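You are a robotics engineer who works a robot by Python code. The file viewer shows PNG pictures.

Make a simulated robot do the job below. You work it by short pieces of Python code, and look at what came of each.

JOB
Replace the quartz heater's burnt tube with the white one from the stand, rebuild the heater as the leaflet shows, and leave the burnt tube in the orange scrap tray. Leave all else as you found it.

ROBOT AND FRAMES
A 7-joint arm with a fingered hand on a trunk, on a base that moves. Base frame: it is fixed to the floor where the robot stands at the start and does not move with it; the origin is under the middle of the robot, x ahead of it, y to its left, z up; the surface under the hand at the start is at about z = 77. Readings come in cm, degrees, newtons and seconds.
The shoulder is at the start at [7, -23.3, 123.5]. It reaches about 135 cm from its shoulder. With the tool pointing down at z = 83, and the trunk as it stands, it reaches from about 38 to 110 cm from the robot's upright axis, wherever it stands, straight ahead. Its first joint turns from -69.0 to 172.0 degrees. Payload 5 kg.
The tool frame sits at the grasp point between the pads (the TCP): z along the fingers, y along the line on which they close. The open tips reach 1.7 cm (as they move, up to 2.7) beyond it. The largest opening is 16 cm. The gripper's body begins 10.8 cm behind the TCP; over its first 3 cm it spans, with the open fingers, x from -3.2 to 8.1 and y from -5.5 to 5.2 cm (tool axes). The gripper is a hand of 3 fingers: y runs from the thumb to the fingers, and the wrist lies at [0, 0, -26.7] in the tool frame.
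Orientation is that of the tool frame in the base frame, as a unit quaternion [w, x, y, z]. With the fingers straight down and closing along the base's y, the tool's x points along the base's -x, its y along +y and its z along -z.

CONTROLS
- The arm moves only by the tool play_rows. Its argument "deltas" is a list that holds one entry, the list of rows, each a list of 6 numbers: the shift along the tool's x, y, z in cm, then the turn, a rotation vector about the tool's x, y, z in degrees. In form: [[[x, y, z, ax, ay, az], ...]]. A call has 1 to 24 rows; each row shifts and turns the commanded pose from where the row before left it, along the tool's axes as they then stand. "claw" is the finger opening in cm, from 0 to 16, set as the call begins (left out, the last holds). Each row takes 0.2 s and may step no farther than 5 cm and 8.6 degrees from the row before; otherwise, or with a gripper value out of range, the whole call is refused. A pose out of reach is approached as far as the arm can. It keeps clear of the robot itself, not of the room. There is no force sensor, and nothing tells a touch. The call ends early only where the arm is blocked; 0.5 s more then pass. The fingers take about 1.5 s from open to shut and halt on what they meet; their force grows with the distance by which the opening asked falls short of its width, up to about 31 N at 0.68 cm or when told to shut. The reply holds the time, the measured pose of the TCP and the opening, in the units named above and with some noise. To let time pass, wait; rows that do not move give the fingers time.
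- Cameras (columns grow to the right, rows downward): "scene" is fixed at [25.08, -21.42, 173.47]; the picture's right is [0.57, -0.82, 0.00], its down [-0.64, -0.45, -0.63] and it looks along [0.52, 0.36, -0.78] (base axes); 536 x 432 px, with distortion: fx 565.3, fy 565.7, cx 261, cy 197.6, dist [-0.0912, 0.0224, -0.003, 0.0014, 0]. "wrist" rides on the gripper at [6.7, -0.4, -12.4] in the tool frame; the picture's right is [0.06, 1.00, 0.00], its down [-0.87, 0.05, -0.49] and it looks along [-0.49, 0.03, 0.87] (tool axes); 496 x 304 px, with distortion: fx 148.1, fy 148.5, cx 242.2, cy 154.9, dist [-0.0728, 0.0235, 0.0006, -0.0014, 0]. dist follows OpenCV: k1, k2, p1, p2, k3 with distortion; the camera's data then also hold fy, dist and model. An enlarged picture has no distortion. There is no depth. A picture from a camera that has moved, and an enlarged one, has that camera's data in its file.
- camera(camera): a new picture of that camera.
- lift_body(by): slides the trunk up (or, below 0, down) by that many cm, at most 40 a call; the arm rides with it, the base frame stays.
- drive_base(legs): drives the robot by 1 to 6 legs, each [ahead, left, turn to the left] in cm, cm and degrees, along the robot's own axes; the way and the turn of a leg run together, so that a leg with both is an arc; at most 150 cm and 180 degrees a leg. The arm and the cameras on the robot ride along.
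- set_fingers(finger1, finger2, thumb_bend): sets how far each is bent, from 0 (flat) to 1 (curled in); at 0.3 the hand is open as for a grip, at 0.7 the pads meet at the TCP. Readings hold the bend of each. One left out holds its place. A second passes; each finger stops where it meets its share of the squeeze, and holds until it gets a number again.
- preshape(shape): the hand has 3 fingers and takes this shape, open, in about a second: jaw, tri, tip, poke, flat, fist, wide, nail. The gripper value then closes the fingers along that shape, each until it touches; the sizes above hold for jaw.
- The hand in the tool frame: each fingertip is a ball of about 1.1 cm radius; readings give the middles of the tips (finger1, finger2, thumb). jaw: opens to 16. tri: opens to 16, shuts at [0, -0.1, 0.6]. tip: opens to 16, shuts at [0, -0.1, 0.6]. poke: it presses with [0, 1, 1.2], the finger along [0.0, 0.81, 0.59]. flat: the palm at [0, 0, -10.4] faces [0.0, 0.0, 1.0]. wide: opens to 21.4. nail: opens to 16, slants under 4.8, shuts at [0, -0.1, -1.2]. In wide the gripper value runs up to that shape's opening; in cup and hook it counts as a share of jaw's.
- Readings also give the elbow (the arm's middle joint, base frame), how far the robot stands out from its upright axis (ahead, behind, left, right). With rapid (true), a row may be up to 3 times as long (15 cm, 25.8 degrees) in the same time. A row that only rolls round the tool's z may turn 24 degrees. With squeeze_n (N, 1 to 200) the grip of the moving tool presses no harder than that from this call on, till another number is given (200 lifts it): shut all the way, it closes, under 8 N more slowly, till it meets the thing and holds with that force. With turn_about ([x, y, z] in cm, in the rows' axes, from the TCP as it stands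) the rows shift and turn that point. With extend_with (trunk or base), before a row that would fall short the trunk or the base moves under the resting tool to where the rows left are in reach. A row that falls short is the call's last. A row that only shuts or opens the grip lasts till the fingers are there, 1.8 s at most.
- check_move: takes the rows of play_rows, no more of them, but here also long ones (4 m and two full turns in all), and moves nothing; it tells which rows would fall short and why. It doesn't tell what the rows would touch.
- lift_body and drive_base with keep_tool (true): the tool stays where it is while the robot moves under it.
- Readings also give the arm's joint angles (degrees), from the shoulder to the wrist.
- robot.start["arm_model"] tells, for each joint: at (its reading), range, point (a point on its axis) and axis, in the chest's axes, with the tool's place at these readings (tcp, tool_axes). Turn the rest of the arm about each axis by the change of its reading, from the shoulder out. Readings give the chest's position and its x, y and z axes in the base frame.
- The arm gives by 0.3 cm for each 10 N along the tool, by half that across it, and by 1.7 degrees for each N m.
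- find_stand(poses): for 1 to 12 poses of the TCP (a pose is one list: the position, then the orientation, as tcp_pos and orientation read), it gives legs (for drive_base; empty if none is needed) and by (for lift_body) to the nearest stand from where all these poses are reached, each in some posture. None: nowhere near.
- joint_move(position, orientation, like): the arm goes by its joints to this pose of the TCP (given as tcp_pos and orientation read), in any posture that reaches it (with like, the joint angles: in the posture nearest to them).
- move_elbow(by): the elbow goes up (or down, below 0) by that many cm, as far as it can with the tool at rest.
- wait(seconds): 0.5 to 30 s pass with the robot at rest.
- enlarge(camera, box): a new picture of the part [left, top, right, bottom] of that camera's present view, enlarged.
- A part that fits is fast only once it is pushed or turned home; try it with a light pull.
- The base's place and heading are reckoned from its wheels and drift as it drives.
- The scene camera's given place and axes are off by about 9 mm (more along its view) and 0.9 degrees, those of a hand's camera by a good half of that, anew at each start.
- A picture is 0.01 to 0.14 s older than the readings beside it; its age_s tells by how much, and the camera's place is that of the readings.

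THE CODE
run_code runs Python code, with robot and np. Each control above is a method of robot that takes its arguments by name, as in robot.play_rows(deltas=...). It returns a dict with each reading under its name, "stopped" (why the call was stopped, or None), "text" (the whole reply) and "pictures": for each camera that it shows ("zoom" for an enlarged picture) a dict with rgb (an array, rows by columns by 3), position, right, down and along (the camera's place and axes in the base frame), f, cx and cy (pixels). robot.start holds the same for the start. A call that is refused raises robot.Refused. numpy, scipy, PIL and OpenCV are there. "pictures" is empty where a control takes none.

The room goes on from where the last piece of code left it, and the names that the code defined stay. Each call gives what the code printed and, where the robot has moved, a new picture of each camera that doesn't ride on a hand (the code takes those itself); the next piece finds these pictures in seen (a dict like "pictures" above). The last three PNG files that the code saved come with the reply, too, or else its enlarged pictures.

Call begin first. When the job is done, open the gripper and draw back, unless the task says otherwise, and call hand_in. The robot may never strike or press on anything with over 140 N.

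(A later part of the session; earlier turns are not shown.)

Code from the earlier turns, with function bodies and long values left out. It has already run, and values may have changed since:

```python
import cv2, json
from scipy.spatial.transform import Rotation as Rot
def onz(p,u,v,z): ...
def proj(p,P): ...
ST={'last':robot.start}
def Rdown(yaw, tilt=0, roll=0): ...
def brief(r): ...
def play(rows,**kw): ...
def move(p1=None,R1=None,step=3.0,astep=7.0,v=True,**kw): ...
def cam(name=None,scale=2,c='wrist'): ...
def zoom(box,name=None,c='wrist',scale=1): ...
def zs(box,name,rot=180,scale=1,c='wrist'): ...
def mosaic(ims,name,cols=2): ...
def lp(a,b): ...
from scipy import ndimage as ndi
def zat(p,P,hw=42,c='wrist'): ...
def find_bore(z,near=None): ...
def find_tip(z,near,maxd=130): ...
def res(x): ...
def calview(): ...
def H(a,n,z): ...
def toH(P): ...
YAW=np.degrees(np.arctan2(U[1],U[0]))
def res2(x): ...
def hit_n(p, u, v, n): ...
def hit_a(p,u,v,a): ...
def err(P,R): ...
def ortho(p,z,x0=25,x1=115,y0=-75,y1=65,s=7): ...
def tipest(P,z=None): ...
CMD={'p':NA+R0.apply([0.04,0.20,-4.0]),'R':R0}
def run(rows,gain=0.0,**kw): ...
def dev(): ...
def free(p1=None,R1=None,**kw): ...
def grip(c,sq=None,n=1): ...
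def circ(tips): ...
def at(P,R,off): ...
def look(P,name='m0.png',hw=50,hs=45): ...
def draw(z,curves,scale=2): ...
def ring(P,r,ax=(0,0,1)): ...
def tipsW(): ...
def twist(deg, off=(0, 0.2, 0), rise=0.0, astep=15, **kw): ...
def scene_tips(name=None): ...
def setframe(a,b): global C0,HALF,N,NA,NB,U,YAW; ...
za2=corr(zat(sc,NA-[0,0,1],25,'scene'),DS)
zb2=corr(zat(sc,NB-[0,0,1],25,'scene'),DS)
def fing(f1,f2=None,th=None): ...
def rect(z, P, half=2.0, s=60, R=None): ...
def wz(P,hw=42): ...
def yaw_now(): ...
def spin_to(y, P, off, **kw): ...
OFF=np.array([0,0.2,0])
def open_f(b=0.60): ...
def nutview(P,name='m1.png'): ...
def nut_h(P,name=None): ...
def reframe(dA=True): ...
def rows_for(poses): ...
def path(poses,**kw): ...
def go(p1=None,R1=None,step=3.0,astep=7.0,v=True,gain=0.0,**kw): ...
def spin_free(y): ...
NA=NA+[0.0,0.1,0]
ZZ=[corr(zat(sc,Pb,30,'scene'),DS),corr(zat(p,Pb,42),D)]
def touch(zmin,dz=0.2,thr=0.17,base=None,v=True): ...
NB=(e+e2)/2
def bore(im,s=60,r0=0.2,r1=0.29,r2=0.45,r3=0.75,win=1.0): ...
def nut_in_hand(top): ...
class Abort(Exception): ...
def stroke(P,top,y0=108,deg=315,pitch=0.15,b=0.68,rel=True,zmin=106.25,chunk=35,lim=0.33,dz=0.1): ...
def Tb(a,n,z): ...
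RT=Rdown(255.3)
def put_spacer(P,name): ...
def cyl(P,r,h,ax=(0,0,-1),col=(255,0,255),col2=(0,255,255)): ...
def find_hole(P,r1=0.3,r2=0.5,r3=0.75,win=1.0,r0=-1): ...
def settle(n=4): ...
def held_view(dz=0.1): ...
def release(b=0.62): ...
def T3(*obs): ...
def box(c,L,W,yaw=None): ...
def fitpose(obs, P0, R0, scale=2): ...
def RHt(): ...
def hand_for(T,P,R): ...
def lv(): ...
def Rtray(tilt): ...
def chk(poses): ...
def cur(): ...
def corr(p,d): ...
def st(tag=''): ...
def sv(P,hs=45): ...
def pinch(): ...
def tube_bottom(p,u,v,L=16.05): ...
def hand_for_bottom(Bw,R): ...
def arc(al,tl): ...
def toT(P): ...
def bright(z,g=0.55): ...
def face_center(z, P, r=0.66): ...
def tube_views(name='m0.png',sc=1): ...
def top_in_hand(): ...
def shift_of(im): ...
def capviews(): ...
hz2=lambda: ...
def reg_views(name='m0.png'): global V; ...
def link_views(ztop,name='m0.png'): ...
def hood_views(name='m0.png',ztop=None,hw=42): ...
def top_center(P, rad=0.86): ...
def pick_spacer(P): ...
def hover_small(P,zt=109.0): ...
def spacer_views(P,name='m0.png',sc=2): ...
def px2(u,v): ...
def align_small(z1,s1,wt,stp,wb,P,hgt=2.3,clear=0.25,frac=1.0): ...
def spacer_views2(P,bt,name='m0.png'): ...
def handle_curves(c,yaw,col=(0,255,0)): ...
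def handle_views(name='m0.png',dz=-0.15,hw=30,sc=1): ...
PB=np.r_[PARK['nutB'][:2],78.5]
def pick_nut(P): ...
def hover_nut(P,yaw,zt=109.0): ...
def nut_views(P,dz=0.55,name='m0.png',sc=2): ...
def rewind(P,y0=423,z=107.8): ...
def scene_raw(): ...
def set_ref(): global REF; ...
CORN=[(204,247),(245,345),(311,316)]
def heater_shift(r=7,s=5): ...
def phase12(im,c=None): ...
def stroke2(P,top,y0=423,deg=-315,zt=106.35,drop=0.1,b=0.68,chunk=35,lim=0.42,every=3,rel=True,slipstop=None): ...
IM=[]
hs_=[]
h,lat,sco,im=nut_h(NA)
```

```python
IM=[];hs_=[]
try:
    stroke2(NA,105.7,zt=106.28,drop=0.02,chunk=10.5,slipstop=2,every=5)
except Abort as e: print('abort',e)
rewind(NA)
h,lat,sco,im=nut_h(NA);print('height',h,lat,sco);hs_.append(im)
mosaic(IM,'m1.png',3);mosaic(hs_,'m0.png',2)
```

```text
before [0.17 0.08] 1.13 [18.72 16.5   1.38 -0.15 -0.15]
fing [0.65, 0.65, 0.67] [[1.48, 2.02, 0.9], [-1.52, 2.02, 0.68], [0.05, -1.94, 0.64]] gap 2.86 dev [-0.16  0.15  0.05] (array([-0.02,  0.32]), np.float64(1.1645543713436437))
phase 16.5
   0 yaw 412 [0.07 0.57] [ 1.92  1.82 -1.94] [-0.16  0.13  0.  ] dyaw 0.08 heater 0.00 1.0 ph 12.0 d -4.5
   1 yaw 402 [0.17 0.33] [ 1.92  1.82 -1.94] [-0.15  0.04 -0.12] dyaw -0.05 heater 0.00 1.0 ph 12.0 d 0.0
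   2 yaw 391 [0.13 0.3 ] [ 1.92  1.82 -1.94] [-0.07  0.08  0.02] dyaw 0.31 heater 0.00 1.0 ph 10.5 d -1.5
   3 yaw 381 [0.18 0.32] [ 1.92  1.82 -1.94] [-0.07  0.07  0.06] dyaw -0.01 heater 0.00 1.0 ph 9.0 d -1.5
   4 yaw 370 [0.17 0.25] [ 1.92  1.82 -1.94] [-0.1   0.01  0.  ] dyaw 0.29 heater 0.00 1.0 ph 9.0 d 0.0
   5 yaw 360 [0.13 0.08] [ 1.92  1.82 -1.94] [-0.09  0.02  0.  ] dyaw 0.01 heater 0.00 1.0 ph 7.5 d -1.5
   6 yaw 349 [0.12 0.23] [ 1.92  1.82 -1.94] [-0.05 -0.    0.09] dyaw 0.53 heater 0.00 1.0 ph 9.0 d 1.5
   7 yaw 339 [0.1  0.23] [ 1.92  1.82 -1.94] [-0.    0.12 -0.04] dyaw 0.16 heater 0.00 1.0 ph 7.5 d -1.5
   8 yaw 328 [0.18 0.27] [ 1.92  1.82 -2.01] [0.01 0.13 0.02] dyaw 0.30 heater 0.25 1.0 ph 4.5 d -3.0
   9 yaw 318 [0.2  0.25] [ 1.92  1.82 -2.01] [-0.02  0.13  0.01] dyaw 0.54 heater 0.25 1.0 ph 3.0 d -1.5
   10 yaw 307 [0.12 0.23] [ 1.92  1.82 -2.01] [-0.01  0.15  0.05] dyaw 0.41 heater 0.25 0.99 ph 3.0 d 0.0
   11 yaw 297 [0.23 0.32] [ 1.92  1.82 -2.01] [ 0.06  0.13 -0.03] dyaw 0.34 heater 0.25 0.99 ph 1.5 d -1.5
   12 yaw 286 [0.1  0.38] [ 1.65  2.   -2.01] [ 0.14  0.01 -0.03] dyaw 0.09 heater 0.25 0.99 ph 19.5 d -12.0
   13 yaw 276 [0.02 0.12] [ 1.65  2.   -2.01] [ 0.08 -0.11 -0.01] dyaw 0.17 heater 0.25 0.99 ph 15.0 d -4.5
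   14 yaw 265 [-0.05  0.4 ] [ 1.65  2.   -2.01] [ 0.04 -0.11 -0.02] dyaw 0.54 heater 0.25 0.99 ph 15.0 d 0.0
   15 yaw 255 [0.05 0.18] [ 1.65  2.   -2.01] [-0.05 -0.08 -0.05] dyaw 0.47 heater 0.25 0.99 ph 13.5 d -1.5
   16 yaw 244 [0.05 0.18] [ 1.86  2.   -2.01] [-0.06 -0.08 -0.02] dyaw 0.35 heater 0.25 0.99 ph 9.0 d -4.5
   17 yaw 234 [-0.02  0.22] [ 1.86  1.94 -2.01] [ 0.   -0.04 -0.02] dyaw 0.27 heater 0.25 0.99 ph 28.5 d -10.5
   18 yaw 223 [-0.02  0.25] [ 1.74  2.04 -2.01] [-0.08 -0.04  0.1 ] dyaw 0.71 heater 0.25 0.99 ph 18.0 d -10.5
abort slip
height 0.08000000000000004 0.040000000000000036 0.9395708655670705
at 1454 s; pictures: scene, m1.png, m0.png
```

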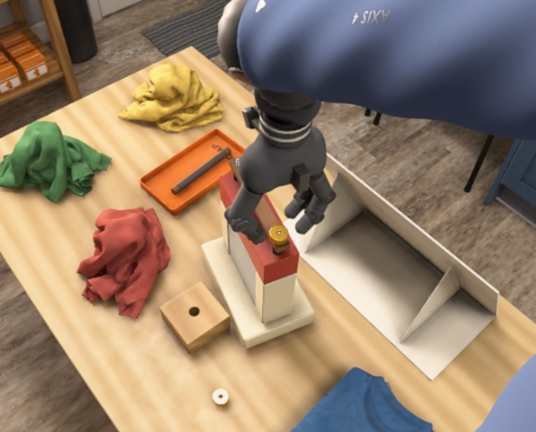

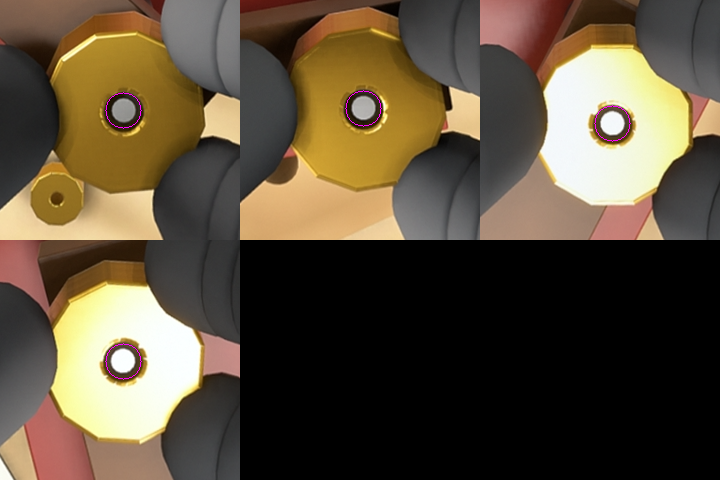

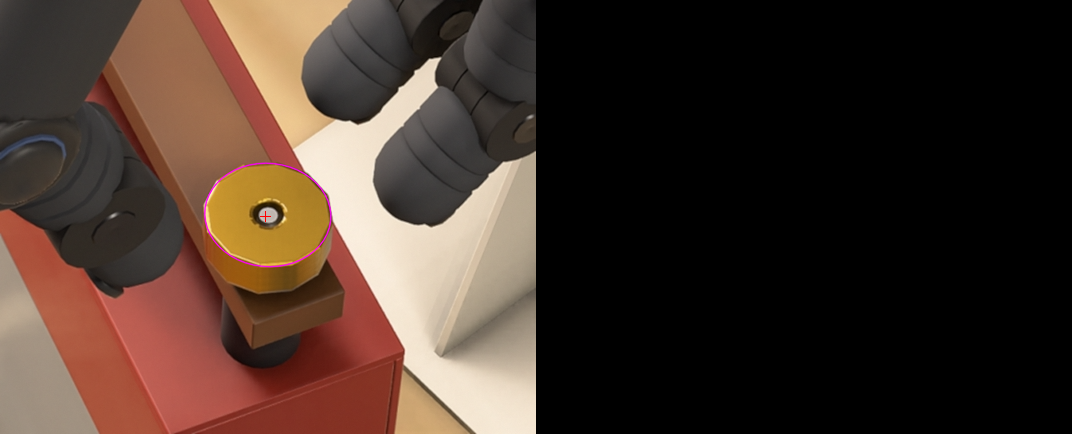

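```python
def snug(P,y0=262,deg=-32,zt=106.02,sq=16,b=0.685,n=4,top=105.68):
    open_f()
    if abs(yaw_now()-y0)>2:
        go([CMD['p'][0],CMD['p'][1],106.7],v=False,step=0.8);spin_free(y0)
    free(at([P[0],P[1],106.7],Rdown(y0),OFF),Rdown(y0),v=False,squeeze_n=sq)
    go(at([P[0],P[1],zt],Rdown(y0),OFF),v=False,step=0.35)
    c,sco,im=nut_in_hand(top);pa=phase12(im)[1];w0=(pa-yaw_now())%30;print('before',c,round(sco,2),pa,dev()[0]);IM.append(im)
    if np.linalg.norm(c-OFF[:2])>0.38 or sco<0.25: raise Abort('not centred')
    fing(b);im=nut_in_hand(top)[2];ph0=phase12(im)[1];print('phase',ph0);IM.append(im);slip=(ph0-pa+15)%30-15;tot=0
    for i in range(n):
        r=twist(deg/n,OFF,astep=4);tot+=deg/n
        c,sco,im=nut_in_hand(top);T=np.array(r['fingertips']);d,dr=dev();hs=heater_shift();pp=phase12(im)
        dp=(pp[1]-ph0+15)%30-15;ph0=pp[1];slip+=dp
        mv=max([np.hypot(a,b_) for a,b_,q in hs if q>0.85]+[0])
        print('  ',i,'yaw %.0f'%yaw_now(),c,T[:,1],T[:,2],d,'dyaw %.2f'%dr[2],'heater %.2f'%mv,hs[:,2].min().round(2),'ph %.1f d %.1f'%(pp[1],dp))
        if np.linalg.norm(c-OFF[:2])>0.42 or sco<0.2 or np.abs(d).max()>0.4 or r['stopped'] or mv>1.2:
            IM.append(im);open_f();raise Abort('drift')
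    IM.append(im);open_f();im=nut_in_hand(top)[2];pe=phase12(im)[1];slip+=(pe-ph0+15)%30-15
    print('nut turned %.1f'%(-tot+slip));return -tot+slip
IM=[]
try: snug(NA)
except Abort as e: print('abort',e)
mosaic(IM,'m1.png',3)
```

```text
before [0.02 0.13] 1.11 25.5 [-0.09  0.09 -0.06]
fing [0.68, 0.67, 0.69] [[1.5, 1.42, 0.73], [-1.55, 1.54, 0.75], [-0.02, -1.73, 0.59]] gap 1.93 dev [ 0.28 -0.02  0.03] (array([-0.07,  0.24]), np.float64(0.8684650340203466))
phase 22.5
   0 yaw 254 [0.15 0.23] [ 1.75  1.52 -1.73] [0.74 0.51 0.59] [0.19 0.1  0.19] dyaw 0.10 heater 0.25 0.99 ph 10.5 d -12.0
   1 yaw 246 [-0.2  0.2] [ 1.37  1.75 -1.73] [0.71 0.75 0.59] [-0.02 -0.17  0.1 ] dyaw 0.12 heater 0.25 0.99 ph 24.0 d 13.5
   2 yaw 238 [0.1 0.2] [ 1.58  1.51 -1.73] [0.74 0.53 0.59] [0.15 0.05 0.15] dyaw -0.05 heater 0.25 0.99 ph 9.0 d -15.0
   3 yaw 230 [0.07 0.27] [ 1.58  1.52 -1.77] [0.64 0.71 0.46] [ 0.16 -0.06 -0.05] dyaw 0.11 heater 0.25 0.99 ph 1.5 d -7.5
nut turned 8.0
at 1465 s; pictures: scene, m1.png
```

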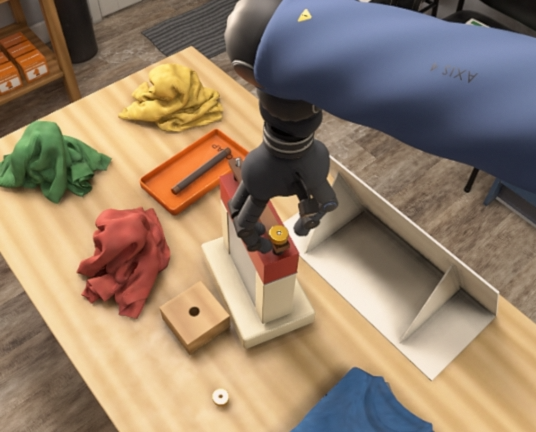

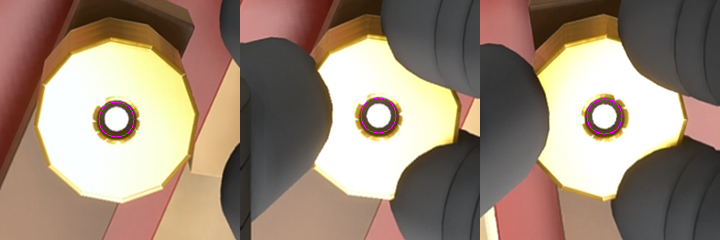

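```python
IM=[]
try:
    snug(NA,y0=264,deg=-40,sq=10,b=0.675,n=8,zt=106.05)
    snug(NA,y0=264,deg=-40,sq=10,b=0.675,n=8,zt=106.05)
except Abort as e: print('abort',e)
mosaic(IM,'m1.png',3)
```

```text
before [-0.02  0.17] 1.04 4.5 [ 0.02  0.07 -0.06]
fing [0.66, 0.67, 0.67] [[1.52, 1.8, 0.71], [-1.51, 1.56, 0.67], [-0.02, -1.66, 0.55]] gap 2.31 dev [-0.01  0.05  0.  ] (array([0.11, 0.35]), np.float64(0.9190599672584319))
phase 3.0
   0 yaw 259 [-0.03  0.2 ] [ 1.59  1.79 -1.82] [0.62 0.72 0.47] [ 0.05 -0.03  0.04] dyaw -0.14 heater 0.25 0.99 ph 28.5 d -4.5
   1 yaw 254 [-0.02  0.18] [ 1.54  1.79 -1.82] [0.62 0.72 0.47] [ 0.01 -0.04  0.01] dyaw 0.04 heater 0.25 0.99 ph 22.5 d -6.0
   2 yaw 249 [-0.03  0.23] [ 1.79  1.69 -1.82] [0.68 0.57 0.45] [0.02 0.1  0.11] dyaw 0.21 heater 0.25 0.99 ph 19.5 d -3.0
   3 yaw 244 [0.07 0.13] [ 1.74  1.61 -1.83] [0.63 0.7  0.44] [0.03 0.11 0.11] dyaw 0.15 heater 0.25 0.99 ph 15.0 d -4.5
   4 yaw 239 [0.02 0.08] [ 1.74  1.61 -1.83] [0.63 0.7  0.44] [-0.04  0.09 -0.02] dyaw 0.16 heater 0.25 0.99 ph 9.0 d -6.0
   5 yaw 234 [0.22 0.08] [ 1.73  1.72 -1.91] [0.76 0.68 0.48] [-0.01  0.07  0.02] dyaw 0.09 heater 0.25 0.99 ph 4.5 d -4.5
   6 yaw 229 [0.1  0.22] [ 1.68  1.72 -1.76] [0.64 0.68 0.5 ] [ 0.08 -0.01 -0.09] dyaw 0.37 heater 0.25 0.99 ph 27.0 d -7.5
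   7 yaw 224 [-0.03 -0.13] [ 1.68  1.56 -2.01] [0.64 0.58 0.25] [-0.13  0.11  0.02] dyaw 0.14 heater 0.25 0.99 ph 21.0 d -6.0
nut turned -2.0
before [0.17 0.03] 1.03 1.5 [0.03 0.03 0.04]
fing [0.66, 0.66, 0.67] [[1.5, 1.74, 0.65], [-1.57, 1.74, 0.7], [-0.05, -1.78, 0.51]] gap 2.38 dev [ 0.16 -0.05  0.08] (array([-0.04,  0.31]), np.float64(0.9947127982442123))
phase 0.0
   0 yaw 259 [-0.12  0.08] [ 1.63  1.58 -1.78] [0.53 0.55 0.51] [-0.08 -0.09 -0.04] dyaw 0.27 heater 0.25 0.99 ph 24.0 d -6.0
   1 yaw 254 [-0.02  0.  ] [ 1.63  1.58 -1.71] [0.53 0.55 0.57] [-0.13 -0.08 -0.06] dyaw 0.30 heater 0.25 0.99 ph 19.5 d -4.5
   2 yaw 249 [0.02 0.3 ] [ 1.72  1.83 -1.97] [0.68 0.75 0.39] [ 0.12 -0.12  0.08] dyaw 0.21 heater 0.25 0.99 ph 15.0 d -4.5
   3 yaw 244 [0.1 0.4] [ 1.81  1.66 -1.78] [0.71 0.63 0.52] [ 0.2  -0.01 -0.06] dyaw -0.26 heater 0.25 0.99 ph 6.0 d -9.0
   4 yaw 239 [0.02 0.1 ] [ 1.77  1.66 -1.78] [0.58 0.63 0.7 ] [-0.    0.02  0.05] dyaw 0.16 heater 0.25 0.99 ph 0.0 d -6.0
   5 yaw 234 [0.   0.05] [ 1.71  1.68 -1.8 ] [0.73 0.72 0.35] [-0.04  0.02  0.04] dyaw -0.17 heater 0.25 0.99 ph 22.5 d -7.5
   6 yaw 229 [0.02 0.17] [ 1.71  1.68 -1.94] [0.73 0.72 0.46] [-0.07  0.01  0.16] dyaw 0.12 heater 0.25 0.99 ph 18.0 d -4.5
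   7 yaw 224 [0.07 0.18] [ 1.64  1.7  -1.82] [0.62 0.67 0.58] [ 0.06 -0.02  0.1 ] dyaw 0.29 heater 0.25 0.99 ph 13.5 d -4.5
nut turned -8.0
at 1491 s; pictures: scene, m1.png
```

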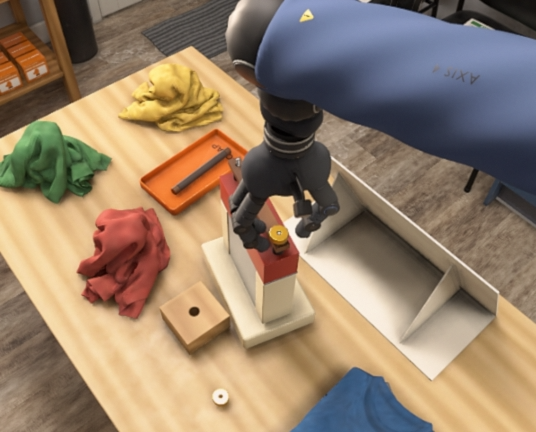

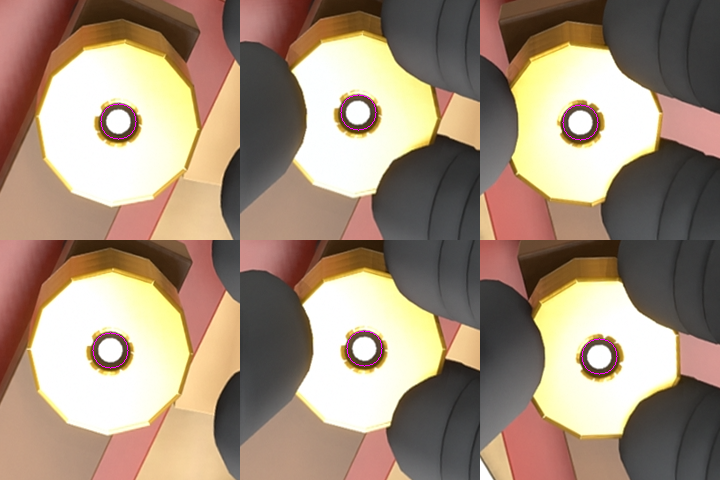

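```python
IM=[]
try:
    snug(NA,y0=300,deg=-100,sq=10,b=0.68,n=14,zt=106.3)
except Abort as e: print('abort',e)
mosaic(IM,'m1.png',3)
```

```text
before [0.05 0.25] 1.01 28.5 [0.02 0.08 0.14]
fing [0.65, 0.65, 0.67] [[1.5, 1.92, 0.72], [-1.47, 2.05, 0.62], [0.02, -1.99, 0.61]] gap 2.74 dev [0.24 0.06 0.05] (array([-0.06,  0.28]), np.float64(1.1667272889462206))
phase 0.0
   0 yaw 293 [0.07 0.23] [ 1.82  1.98 -1.99] [0.68 0.85 0.61] [0.08 0.05 0.05] dyaw 0.27 heater 0.25 0.99 ph 24.0 d -6.0
   1 yaw 286 [0.02 0.15] [ 1.7   2.05 -1.99] [0.67 0.77 0.61] [ 0.13 -0.06  0.02] dyaw 0.47 heater 0.25 0.99 ph 16.5 d -7.5
   2 yaw 279 [-0.15  0.25] [ 1.7   2.05 -2.07] [0.67 0.77 0.51] [ 0.15 -0.14 -0.02] dyaw 0.23 heater 0.25 0.99 ph 12.0 d -4.5
   3 yaw 272 [-0.17  0.3 ] [ 1.7   2.05 -1.98] [0.67 0.77 0.66] [ 0.13 -0.13 -0.03] dyaw 0.68 heater 0.25 0.99 ph 9.0 d -3.0
   4 yaw 264 [-0.15  0.18] [ 1.82  2.05 -1.98] [0.73 0.77 0.66] [ 0.11 -0.1  -0.01] dyaw 0.32 heater 0.25 0.99 ph 9.0 d 0.0
   5 yaw 257 [-0.07  0.18] [ 1.82  2.01 -1.98] [0.73 0.64 0.66] [ 0.12 -0.08  0.01] dyaw 0.43 heater 0.25 0.99 ph 1.5 d -7.5
   6 yaw 250 [-0.07  0.35] [ 1.66  2.01 -1.87] [0.7  0.64 0.62] [ 0.1  -0.16  0.01] dyaw 0.43 heater 0.25 0.99 ph 25.5 d -6.0
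   7 yaw 243 [-0.02  0.25] [ 1.66  2.11 -1.84] [0.7  0.73 0.57] [ 0.04 -0.15 -0.03] dyaw 0.57 heater 0.25 0.99 ph 16.5 d -9.0
   8 yaw 236 [-0.02  0.17] [ 1.66  2.11 -1.85] [0.7  0.73 0.66] [ 0.01 -0.14 -0.02] dyaw 0.63 heater 0.25 0.99 ph 15.0 d -1.5
   9 yaw 229 [-0.07  0.28] [ 1.66  2.11 -1.85] [0.7  0.73 0.66] [-0.04 -0.14  0.09] dyaw 0.30 heater 0.25 0.99 ph 15.0 d 0.0
   10 yaw 222 [-0.23  0.22] [ 1.66  2.08 -1.91] [0.7  0.84 0.57] [-0.06 -0.18  0.09] dyaw 0.67 heater 0.35 0.99 ph 13.5 d -1.5
   11 yaw 215 [-0.22  0.27] [ 1.66  2.08 -1.87] [0.7  0.84 0.58] [-0.07 -0.32  0.02] dyaw 0.23 heater 0.25 0.99 ph 10.5 d -3.0
   12 yaw 208 [0.03 0.35] [ 1.92  2.01 -1.87] [0.73 0.72 0.58] [ 0.02 -0.16 -0.01] dyaw 0.33 heater 0.35 0.99 ph 7.5 d -3.0
   13 yaw 201 [0.03 0.48] [ 1.92  2.01 -1.87] [0.73 0.72 0.58] [-0.01 -0.2   0.01] dyaw 0.03 heater 0.25 0.99 ph 0.0 d -7.5
nut turned 40.0
at 1509 s; pictures: scene, m1.png
```

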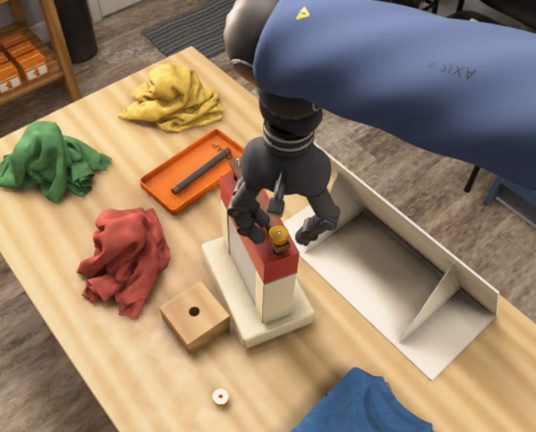

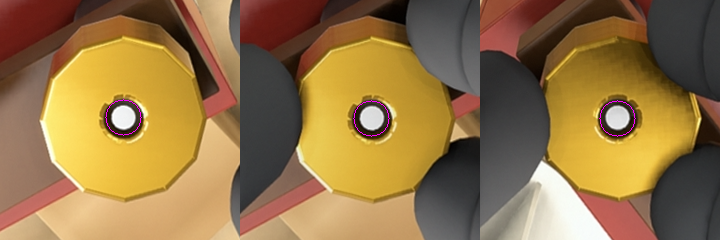

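```python
IM=[]
try:
    snug(NA,y0=423,deg=-210,sq=12.5,b=0.68,n=21,zt=106.3)
except Abort as e: print('abort',e)
rewind(NA)
h,lat,sco,im=nut_h(NA);print('height',h,lat,sco)
mosaic(IM,'m1.png',3);mosaic([im],'m0.png',1)
```

```text
before [-0.02  0.17] 1.11 10.5 [0.1  0.05 0.09]
fing [0.65, 0.65, 0.67] [[1.49, 1.92, 0.78], [-1.41, 1.91, 0.86], [0.03, -2.04, 0.62]] gap 2.71 dev [-0.05  0.11 -0.02] (array([0.05, 0.2 ]), np.float64(1.1433347407682461))
phase 10.5
   0 yaw 413 [0.05 0.38] [ 1.84  1.8  -2.04] [0.7  0.81 0.62] [-0.09  0.11 -0.07] dyaw 0.63 heater 0.25 1.0 ph 3.0 d -7.5
   1 yaw 403 [0.15 0.53] [ 1.69  1.8  -2.07] [0.73 0.81 0.65] [-0.13  0.16  0.06] dyaw 0.72 heater 0.25 1.0 ph 24.0 d -9.0
   2 yaw 393 [0.03 0.33] [ 1.6   1.87 -2.07] [0.66 0.87 0.65] [0.05 0.19 0.09] dyaw 0.86 heater 0.25 1.0 ph 15.0 d -9.0
   3 yaw 383 [-0.13  0.2 ] [ 1.6   2.02 -2.07] [0.66 0.86 0.65] [0.16 0.17 0.03] dyaw 0.82 heater 0.25 1.0 ph 12.0 d -3.0
   4 yaw 373 [-0.15  0.35] [ 1.6   2.02 -2.07] [0.66 0.86 0.65] [0.15 0.16 0.03] dyaw 0.82 heater 0.25 1.0 ph 9.0 d -3.0
   5 yaw 363 [0.03 0.45] [ 1.64  1.86 -2.07] [0.65 0.76 0.65] [0.05 0.13 0.05] dyaw 0.59 heater 0.25 1.0 ph 0.0 d -9.0
   6 yaw 353 [-0.1   0.27] [ 1.47  1.86 -2.07] [0.67 0.76 0.65] [0.2  0.07 0.04] dyaw 0.38 heater 0.25 1.0 ph 19.5 d -10.5
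   7 yaw 343 [ 0.03 -0.02] [ 1.48  2.   -2.07] [0.55 0.72 0.65] [ 0.09 -0.04  0.1 ] dyaw 0.35 heater 0.25 1.0 ph 12.0 d -7.5
   8 yaw 333 [0.   0.22] [ 1.65  1.91 -2.07] [0.6  0.78 0.65] [ 0.07 -0.03  0.06] dyaw 0.55 heater 0.25 1.0 ph 3.0 d -9.0
   9 yaw 323 [-0.18  0.32] [ 1.49  1.98 -2.  ] [0.52 0.77 0.57] [ 0.22 -0.04  0.26] dyaw 0.42 heater 0.25 0.99 ph 22.5 d -10.5
   10 yaw 313 [-0.15  0.38] [ 1.49  2.13 -2.  ] [0.52 0.86 0.57] [0.33 0.01 0.15] dyaw 0.37 heater 0.25 0.99 ph 15.0 d -7.5
   11 yaw 303 [-0.37  0.43] [ 1.36  2.23 -1.86] [0.46 0.8  0.48] [0.32 0.03 0.16] dyaw 0.22 heater 0.25 0.99 ph 4.5 d -10.5
abort drift
height 0.060000000000000026 0.040000000000000036 0.940064242955176
at 1532 s; pictures: scene, m1.png, m0.png
```

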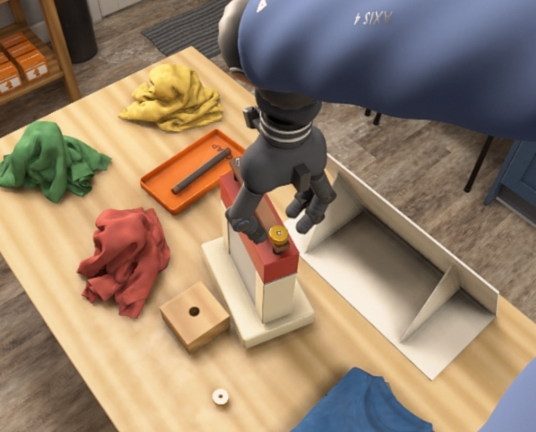

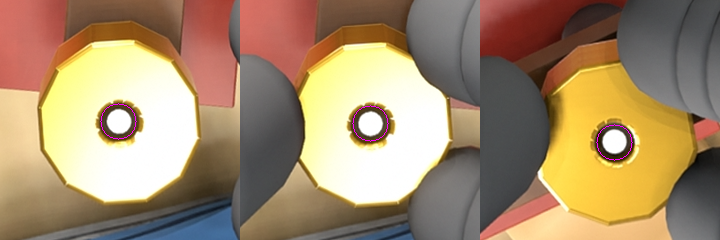

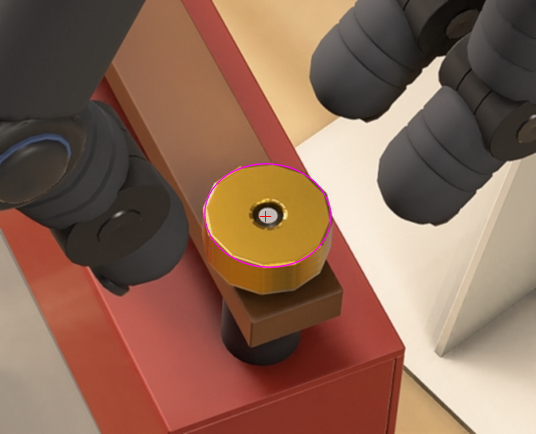

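```python
import os,glob,time
for f in sorted(glob.glob('*.png'),key=os.path.getmtime): print(f,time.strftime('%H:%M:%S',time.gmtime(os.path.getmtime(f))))
def desc(v):
    if isinstance(v,dict) and 'rgb' in v: return 'pic pos %s f %.0f'%(np.round(v['position'],1),v['f'])
    if isinstance(v,(list,tuple)) and len(v) and isinstance(v[0],dict) and 'rgb' in v[0]: return 'list%d '%len(v)+desc(v[0])
    if isinstance(v,dict) and len(v) and all(isinstance(x,dict) and 'rgb' in x for x in v.values()): return 'dict '+str(list(v.keys()))
for k,v in list(globals().items()):
    try: d_=desc(v)
    except Exception: d_=None
    if d_: print(k,d_)
print(os.getcwd(),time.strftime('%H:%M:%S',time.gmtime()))
```

```text
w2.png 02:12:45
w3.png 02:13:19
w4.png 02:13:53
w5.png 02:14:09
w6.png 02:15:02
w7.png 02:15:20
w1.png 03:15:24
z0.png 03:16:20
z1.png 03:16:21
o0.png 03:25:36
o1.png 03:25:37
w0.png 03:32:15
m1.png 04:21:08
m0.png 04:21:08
seen dict ['scene']
S0 pic pos [ 25.1 -21.4 173.5] f 565
W0 pic pos [ 62.5  -5.5 130.6] f 148
S1 pic pos [ 25.1 -21.4 173.5] f 565
W1 pic pos [ 86.6 -11.3 138.5] f 148
W2 pic pos [107.8 -13.5 130.4] f 148
W3 pic pos [106.6 -12.5 110.6] f 148
W4 pic pos [102.9  -3.5 119.4] f 148
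W5 pic pos [ 99.6 -25.4 117.3] f 148
W6 pic pos [ 90.7   1.6 130.5] f 148
W7 pic pos [ 94.9   0.4 123.3] f 148
z pic pos [ 51.5 -51.1 103.9] f 707
Sc pic pos [ 25.1 -21.4 173.5] f 565
za pic pos [ 54.8 -48.   97.6] f 597
zb pic pos [ 47.6 -44.5  97.7] f 597
z0 pic pos [ 25.1 -21.4 173.5] f 1054
Wm pic pos [ 54.8 -14.  128.6] f 148
zs_ pic pos [ 26.2 -20.4 172. ] f 6032
sc pic pos [ 26.2 -20.4 172. ] f 565
za2 pic pos [ 26.2 -20.4 172. ] f 6032
zb2 pic pos [ 26.2 -20.4 172. ] f 5989
ZZ list2 pic pos [ 26.2 -20.4 172. ] f 4972
z1 pic pos [ 63.7  -2.1 119.8] f 1010
z2 pic pos [ 81.4   2.7 117.6] f 657
z3 pic pos [ 26.2 -20.4 172. ] f 2149
z4 pic pos [ 26.2 -20.4 172. ] f 4875
W8 pic pos [ 68.6   1.8 127.5] f 148
Wm2 pic pos [ 54.8 -14.  128.6] f 148
W6c pic pos [ 90.1   1.7 130.8] f 148
za_ pic pos [ 26.2 -20.4 172. ] f 1510
zb_ pic pos [ 26.2 -20.4 172. ] f 1510
zA pic pos [ 67.6   4.7 123.7] f 806
zB pic pos [ 67.6   4.7 123.7] f 864
sA pic pos [ 26.2 -20.4 172. ] f 3016
sB pic pos [ 26.2 -20.4 172. ] f 3782
z0_ pic pos [ 56.2 -48.2  92.6] f 602
_ pic pos [ 26.2 -20.4 172. ] f 3363
z1_ pic pos [ 56.2 -48.3  92.7] f 602
s1_ pic pos [ 26.2 -20.4 172. ] f 3764
z2_ pic pos [ 70.9   2.9 115.1] f 513
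s2_ pic pos [ 26.2 -20.4 172. ] f 3359
s0_ pic pos [ 26.2 -20.4 172. ] f 3778
s1 pic pos [ 26.2 -20.4 172. ] f 5039
sZ pic pos [ 26.2 -20.4 172. ] f 3359
zw pic pos [ 67.6   4.3 121.7] f 651
zw2 pic pos [ 64.   13.5 121.9] f 649
z3_ pic pos [ 70.9   3.  112.9] f 601
s3_ pic pos [ 26.2 -20.4 172. ] f 3778
Wt pic pos [ 76.5  33.8 117.6] f 148
pc pic pos [ 66.1   2.6 126.6] f 148
st_ pic pos [ 26.2 -20.4 172. ] f 4298
sb pic pos [ 26.2 -20.4 172. ] f 4304
qs list4 pic pos [ 67.6   4.7 120. ] f 1109
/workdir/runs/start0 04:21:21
at 1532 s; pictures: none, as the robot has not moved
```

```python
zn=sv(NA,25)
ims=[]
for nm in ['zs_','za2','zb2']:
    im=globals()[nm]['rgb'].copy();cv2.putText(im,nm,(5,20),0,0.7,(0,0,255),2);ims.append(im)
ims+=[ZZ[0]['rgb'],ZZ[1]['rgb'],zn['rgb']]
print(zn['f'])
mosaic(ims,'m0.png',2)
```

```text
6054.1
at 1532 s; pictures: m0.png
```

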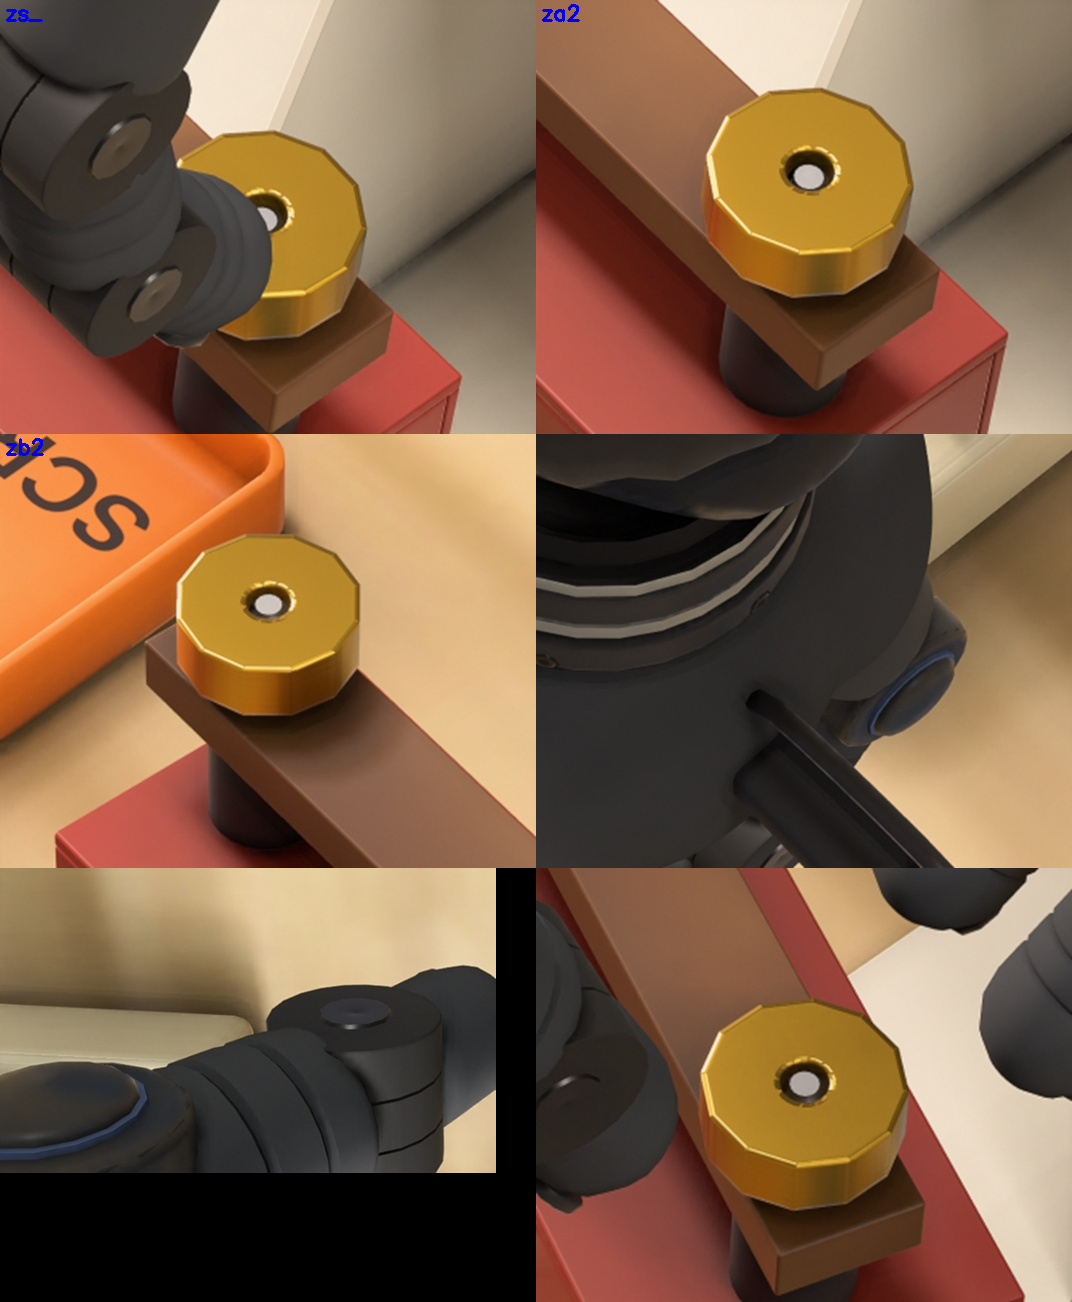

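```python
from scipy.optimize import minimize
def tip_depth(z,near,ztip=105.61,show=None):
    rgb=z['rgb'].astype(float);u0,v0=near
    sub=rgb[v0-20:v0+21,u0-20:u0+21];b=sub[...,2];w=(b>0.5*(b[18:23,18:23].mean()+40))&(np.abs(sub[...,0]-b)<50)
    lab,n=ndi.label(w);m=lab==lab[20,20];m2=ndi.binary_dilation(m,iterations=2)
    wt=np.clip((b-60)/(b[18:23,18:23].mean()-60),0,1)*m2;ys,xs=np.mgrid[-20:21,-20:21]
    tu,tv=u0+(wt*xs).sum()/wt.sum(),v0+(wt*ys).sum()/wt.sum()
    T=onz(z,tu,tv,ztip)
    g=cv2.GaussianBlur(z['rgb'].astype('float32'),(0,0),1.0);G=np.sqrt(np.sqrt((cv2.Sobel(g,cv2.CV_32F,1,0)**2+cv2.Sobel(g,cv2.CV_32F,0,1)**2).sum(2)))
    G=cv2.GaussianBlur(G,(0,0),1.5)
    def pts(x):
        a=np.radians(x[1]+30*np.arange(13));V=T+[0,0,x[0]]+x[3]*np.array(z['right'])+x[2]*np.c_[np.cos(a),np.sin(a),0*a]
        return proj(z,np.concatenate([np.linspace(V[i],V[i+1],12,endpoint=False) for i in range(12)]))
    def cost(x):
        uv=pts(x);return -ndi.map_coordinates(G,[uv[:,1],uv[:,0]],order=1).mean()
    st_=min(([h,ph,r,0] for h in np.arange(-0.1,0.6,0.03) for ph in range(0,30,2) for r in (1.32,1.35,1.38)),key=cost)
    x=minimize(cost,st_,method='Nelder-Mead',options=dict(initial_simplex=np.array(st_)+np.r_[np.zeros((1,4)),np.diag([0.02,1,0.02,0.02])])).x
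    im=z['rgb'].copy();cv2.polylines(im,[np.round(pts(x)*16).astype('int32')],True,(255,0,255),1,cv2.LINE_AA,4)
    return x,im
ims=[]
for z_,nr in ((zb2,(268,170)),(za2,(273,177)),(zn,(268,215))):
    x,im=tip_depth(z_,nr);print('h %.3f phase %.1f r %.3f lat %.3f'%tuple(x));ims.append(im)
mosaic(ims,'m0.png',3)
```

```text
h 0.067 phase 20.0 r 1.393 lat -0.001
h 0.159 phase 25.2 r 1.389 lat -0.001
h 0.056 phase 28.9 r 1.388 lat 0.005
at 1532 s; pictures: m0.png
```

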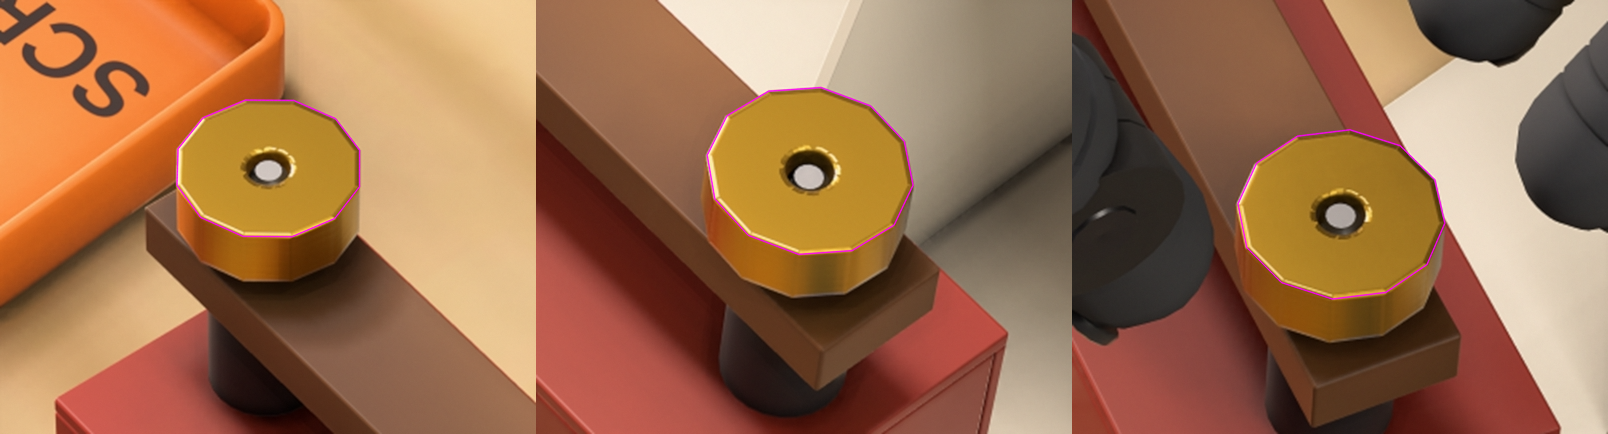

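```python
go([CMD['p'][0],CMD['p'][1],111],step=1.5,squeeze_n=10)
spin_free(255.3)
free(at(PB+[0,0,32.5],RT,OFF),RT,step=3,v=False)
free(at(PB+[0,0,5],RT,OFF),RT,step=3)
open_f()
ims=pick_nut(PB)
mosaic(ims,'m0.png',3)
```

```text
t=1533 tcp [ 66.09   3.52 111.13] dev [-0.04 -0.02  0.13] [0.01 0.03 0.1 ] gap 4.99 J7 -145.3 
 t=1539 tcp [49.86  2.19 83.49] dev [ 0.11 -0.04 -0.  ] [-0.02 -0.01 -0.19] gap 4.99 J7 37.7 
[49.4   2.5  78.55] 0.9970457553863525
[49.44  2.41 78.55] 0.883333146572113 [0.09 0.1  1.82]
 t=1542 tcp [49.66  2.31 78.95] dev [ 0.01 -0.06 -0.15] [ 0.05 -0.1   0.28] gap 4.99 J7 36.0 
fing [0.65, 0.65, 0.65] [[1.44, 2.05, 0.53], [-1.46, 2.14, 0.6], [-0.01, -2.22, 0.51]] gap 3.1 dev [-0.01 -0.05 -0.14] (array([-0.07,  0.18]), np.float64(1.3020957980058525))
fing [0.66, 0.65, 0.66] [[1.49, 1.83, 0.74], [-1.5, 2.03, 0.71], [0.05, -2.18, 0.51]] gap 2.68 dev [-0.03 -0.05 -0.12] (array([-0.12,  0.15]), np.float64(1.2326752622358392))
settled [[1.5, 1.83, 0.57], [-1.44, 2.03, 0.84], [-0.06, -2.01, 0.53]] [0.66, 0.65, 0.66] [ 0.   -0.05 -0.12]
 t=1548 tcp [49.52  2.34 80.61] dev [-0.13 -0.03  0.01] [ 0.21 -0.12  0.28] gap 2.57 J7 36.6
at 1548 s; pictures: scene, m0.png
```

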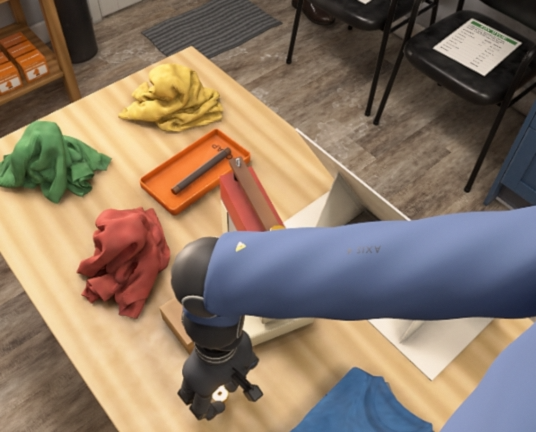

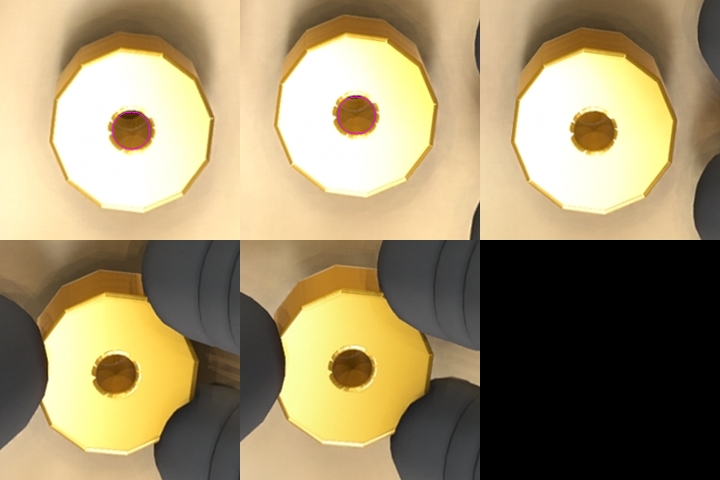

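```python
free([CMD['p'][0],CMD['p'][1],111],step=2,v=False)
sB_=sv(NB,25)
mosaic([draw(sB_,[(ring(NB,0.2),(0,0,255)),(ring(np.r_[NB[:2],104.12],0.4),(0,255,0))],1)],'m1.png',1)
hover_nut(NB,YAW+180)
z1,s1=nut_views(NB)
```

```text
t=1556 tcp [ 74.47  16.55 108.98] dev [-0.11 -0.07 -0.02] [ 0.23 -0.1   0.22] gap 2.53 J7 27.7
at 1556 s; pictures: scene, m1.png, m0.png
```

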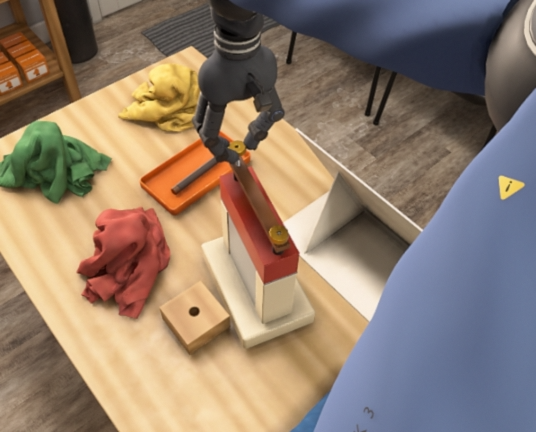

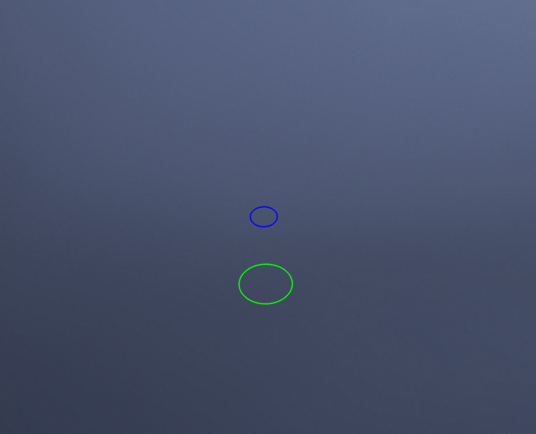

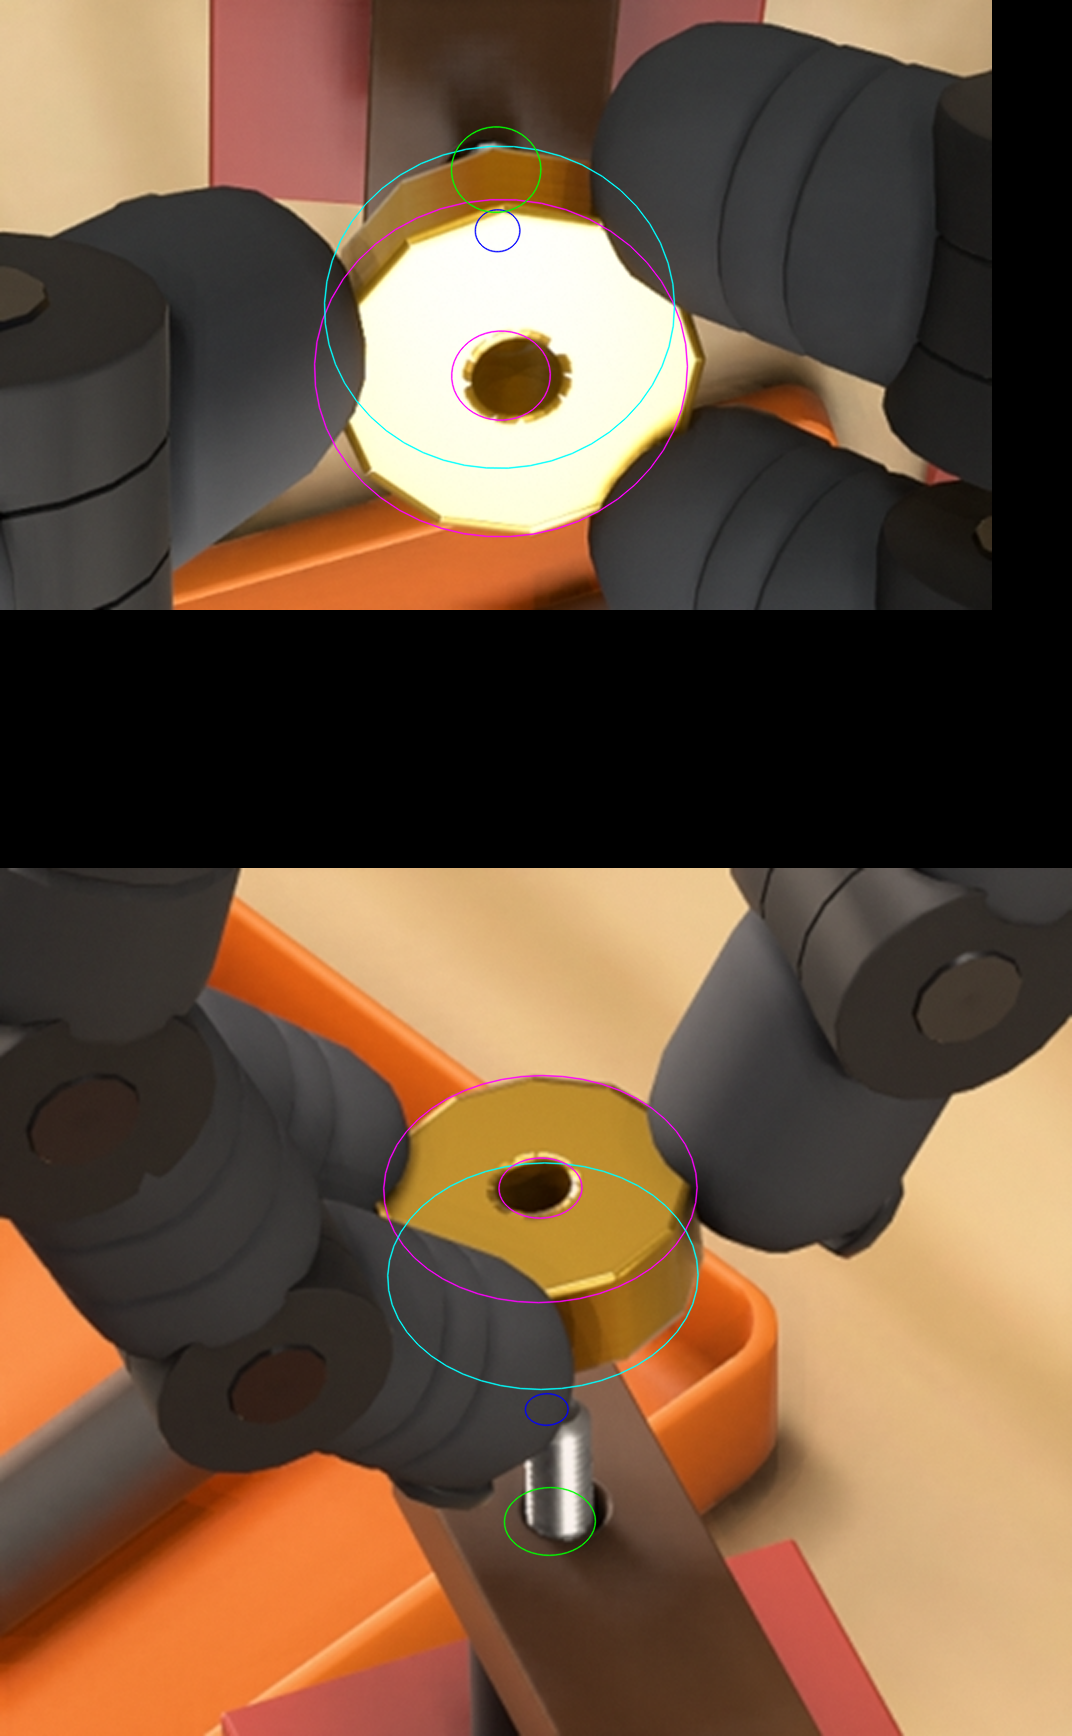

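```python
from scipy.optimize import least_squares
def fit_nut(obs,c0):
    def V(x):
        a=np.radians(x[5]+30*np.arange(12));return x[:3]+Rot.from_rotvec(np.radians([x[3],x[4],0])).apply(1.39*np.c_[np.cos(a),np.sin(a),0*a])
    def res(x):
        out=[]
        for z_,pts in obs:
            uv=proj(z_,V(x))
            for p_ in pts:
                d_=uv-np.array(px2(*p_));out+=list(d_[np.argmin(np.linalg.norm(d_,axis=1))])
        return out
    r=min((least_squares(res,np.r_[c0,0,0,ph],loss='soft_l1') for ph in range(0,30,5)),key=lambda r:r.cost)
    return r.x,np.sqrt(np.mean(r.fun**2))
wv=[(408,243),(503,208),(601,221),(704,360),(535,533),(439,521),(368,472),(359,305)]
svv=[(458,229),(538,207),(612,217),(695,318),(674,370),(614,409),(379,341),(409,267)]
top,e=T3((z1,517,376),(s1,535,316));print(toH(top),e)
for ob in ([(z1,wv),(s1,svv)],[(z1,wv)],[(s1,svv)]):
    x,rms=fit_nut(ob,top);print(toH(x[:3]),x[3:],rms)
x,rms=fit_nut([(z1,wv),(s1,svv)],top)
print('rod at handle',toH(onz(s1,*px2(559,1517-868),104.12)),'hole',toH(onz(s1,*px2(568,1508-868),104.12)))
```

```text
[  7.68  -0.1  108.65] [0.01, 0.01]
[  7.74  -0.09 108.56] [-5.36 -0.58  6.36] 3.469339463667201
[  7.96  -0.15 108.11] [-3.3  -0.32  7.56] 1.7886266931074142
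[  8.67   0.31 107.46] [-3.68 -2.6  36.23] 2.175595672861525
rod at handle [  7.8    0.1  104.12] hole [  7.87   0.21 104.12]
at 1556 s; pictures: none, as the robot has not moved
```

```python
def fit_nut(obs,c0):
    def V(x):
        a=np.radians(x[5]+30*np.arange(12));return x[:3]+Rot.from_rotvec(np.radians([x[3],x[4],0])).apply(x[6]*np.c_[np.cos(a),np.sin(a),0*a])
    def res(x):
        out=[]
        for z_,pts in obs:
            uv=proj(z_,V(x))
            for p_ in pts:
                d_=uv-np.array(px2(*p_));out+=list(d_[np.argmin(np.linalg.norm(d_,axis=1))])
        return out
    r=min((least_squares(res,np.r_[c0,0,0,ph,1.35]) for ph in range(0,30,5)),key=lambda r:r.cost)
    return r.x,np.sqrt(np.mean(r.fun**2)),r.fun,V(r.x)
x,rms,fun,V_=fit_nut([(z1,wv),(s1,svv)],top);print(toH(x[:3]),x[3:],rms,fun.round(1))
ax=Rot.from_rotvec(np.radians([x[3],x[4],0])).apply([0,0,-1])
cs=[(np.r_[V_,V_[:1]],(255,0,255)),(np.r_[V_,V_[:1]]+1.05*ax,(0,255,255))]
mosaic([draw(z1,cs,2),draw(s1,cs,2)],'m0.png',1)
```

```text
[  7.7   -0.1  108.59] [-3.05 -2.45  6.71  1.33] 2.79150259773476 [ 0.7 -3.7  0.1 -2.7 -0.2 -1.7 -2.8 -1.7 -4.  -1.7 -0.6 -1.4 -0.6 -1.7 -6.   0.5 -1.  -0.8 -3.2  0.6 -2.3  0.6 -4.9 -4.5 -4.1 -1.9 -1.9  0.9  0.4
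 -6.6 -4.3  2. ]
at 1556 s; pictures: m0.png
```

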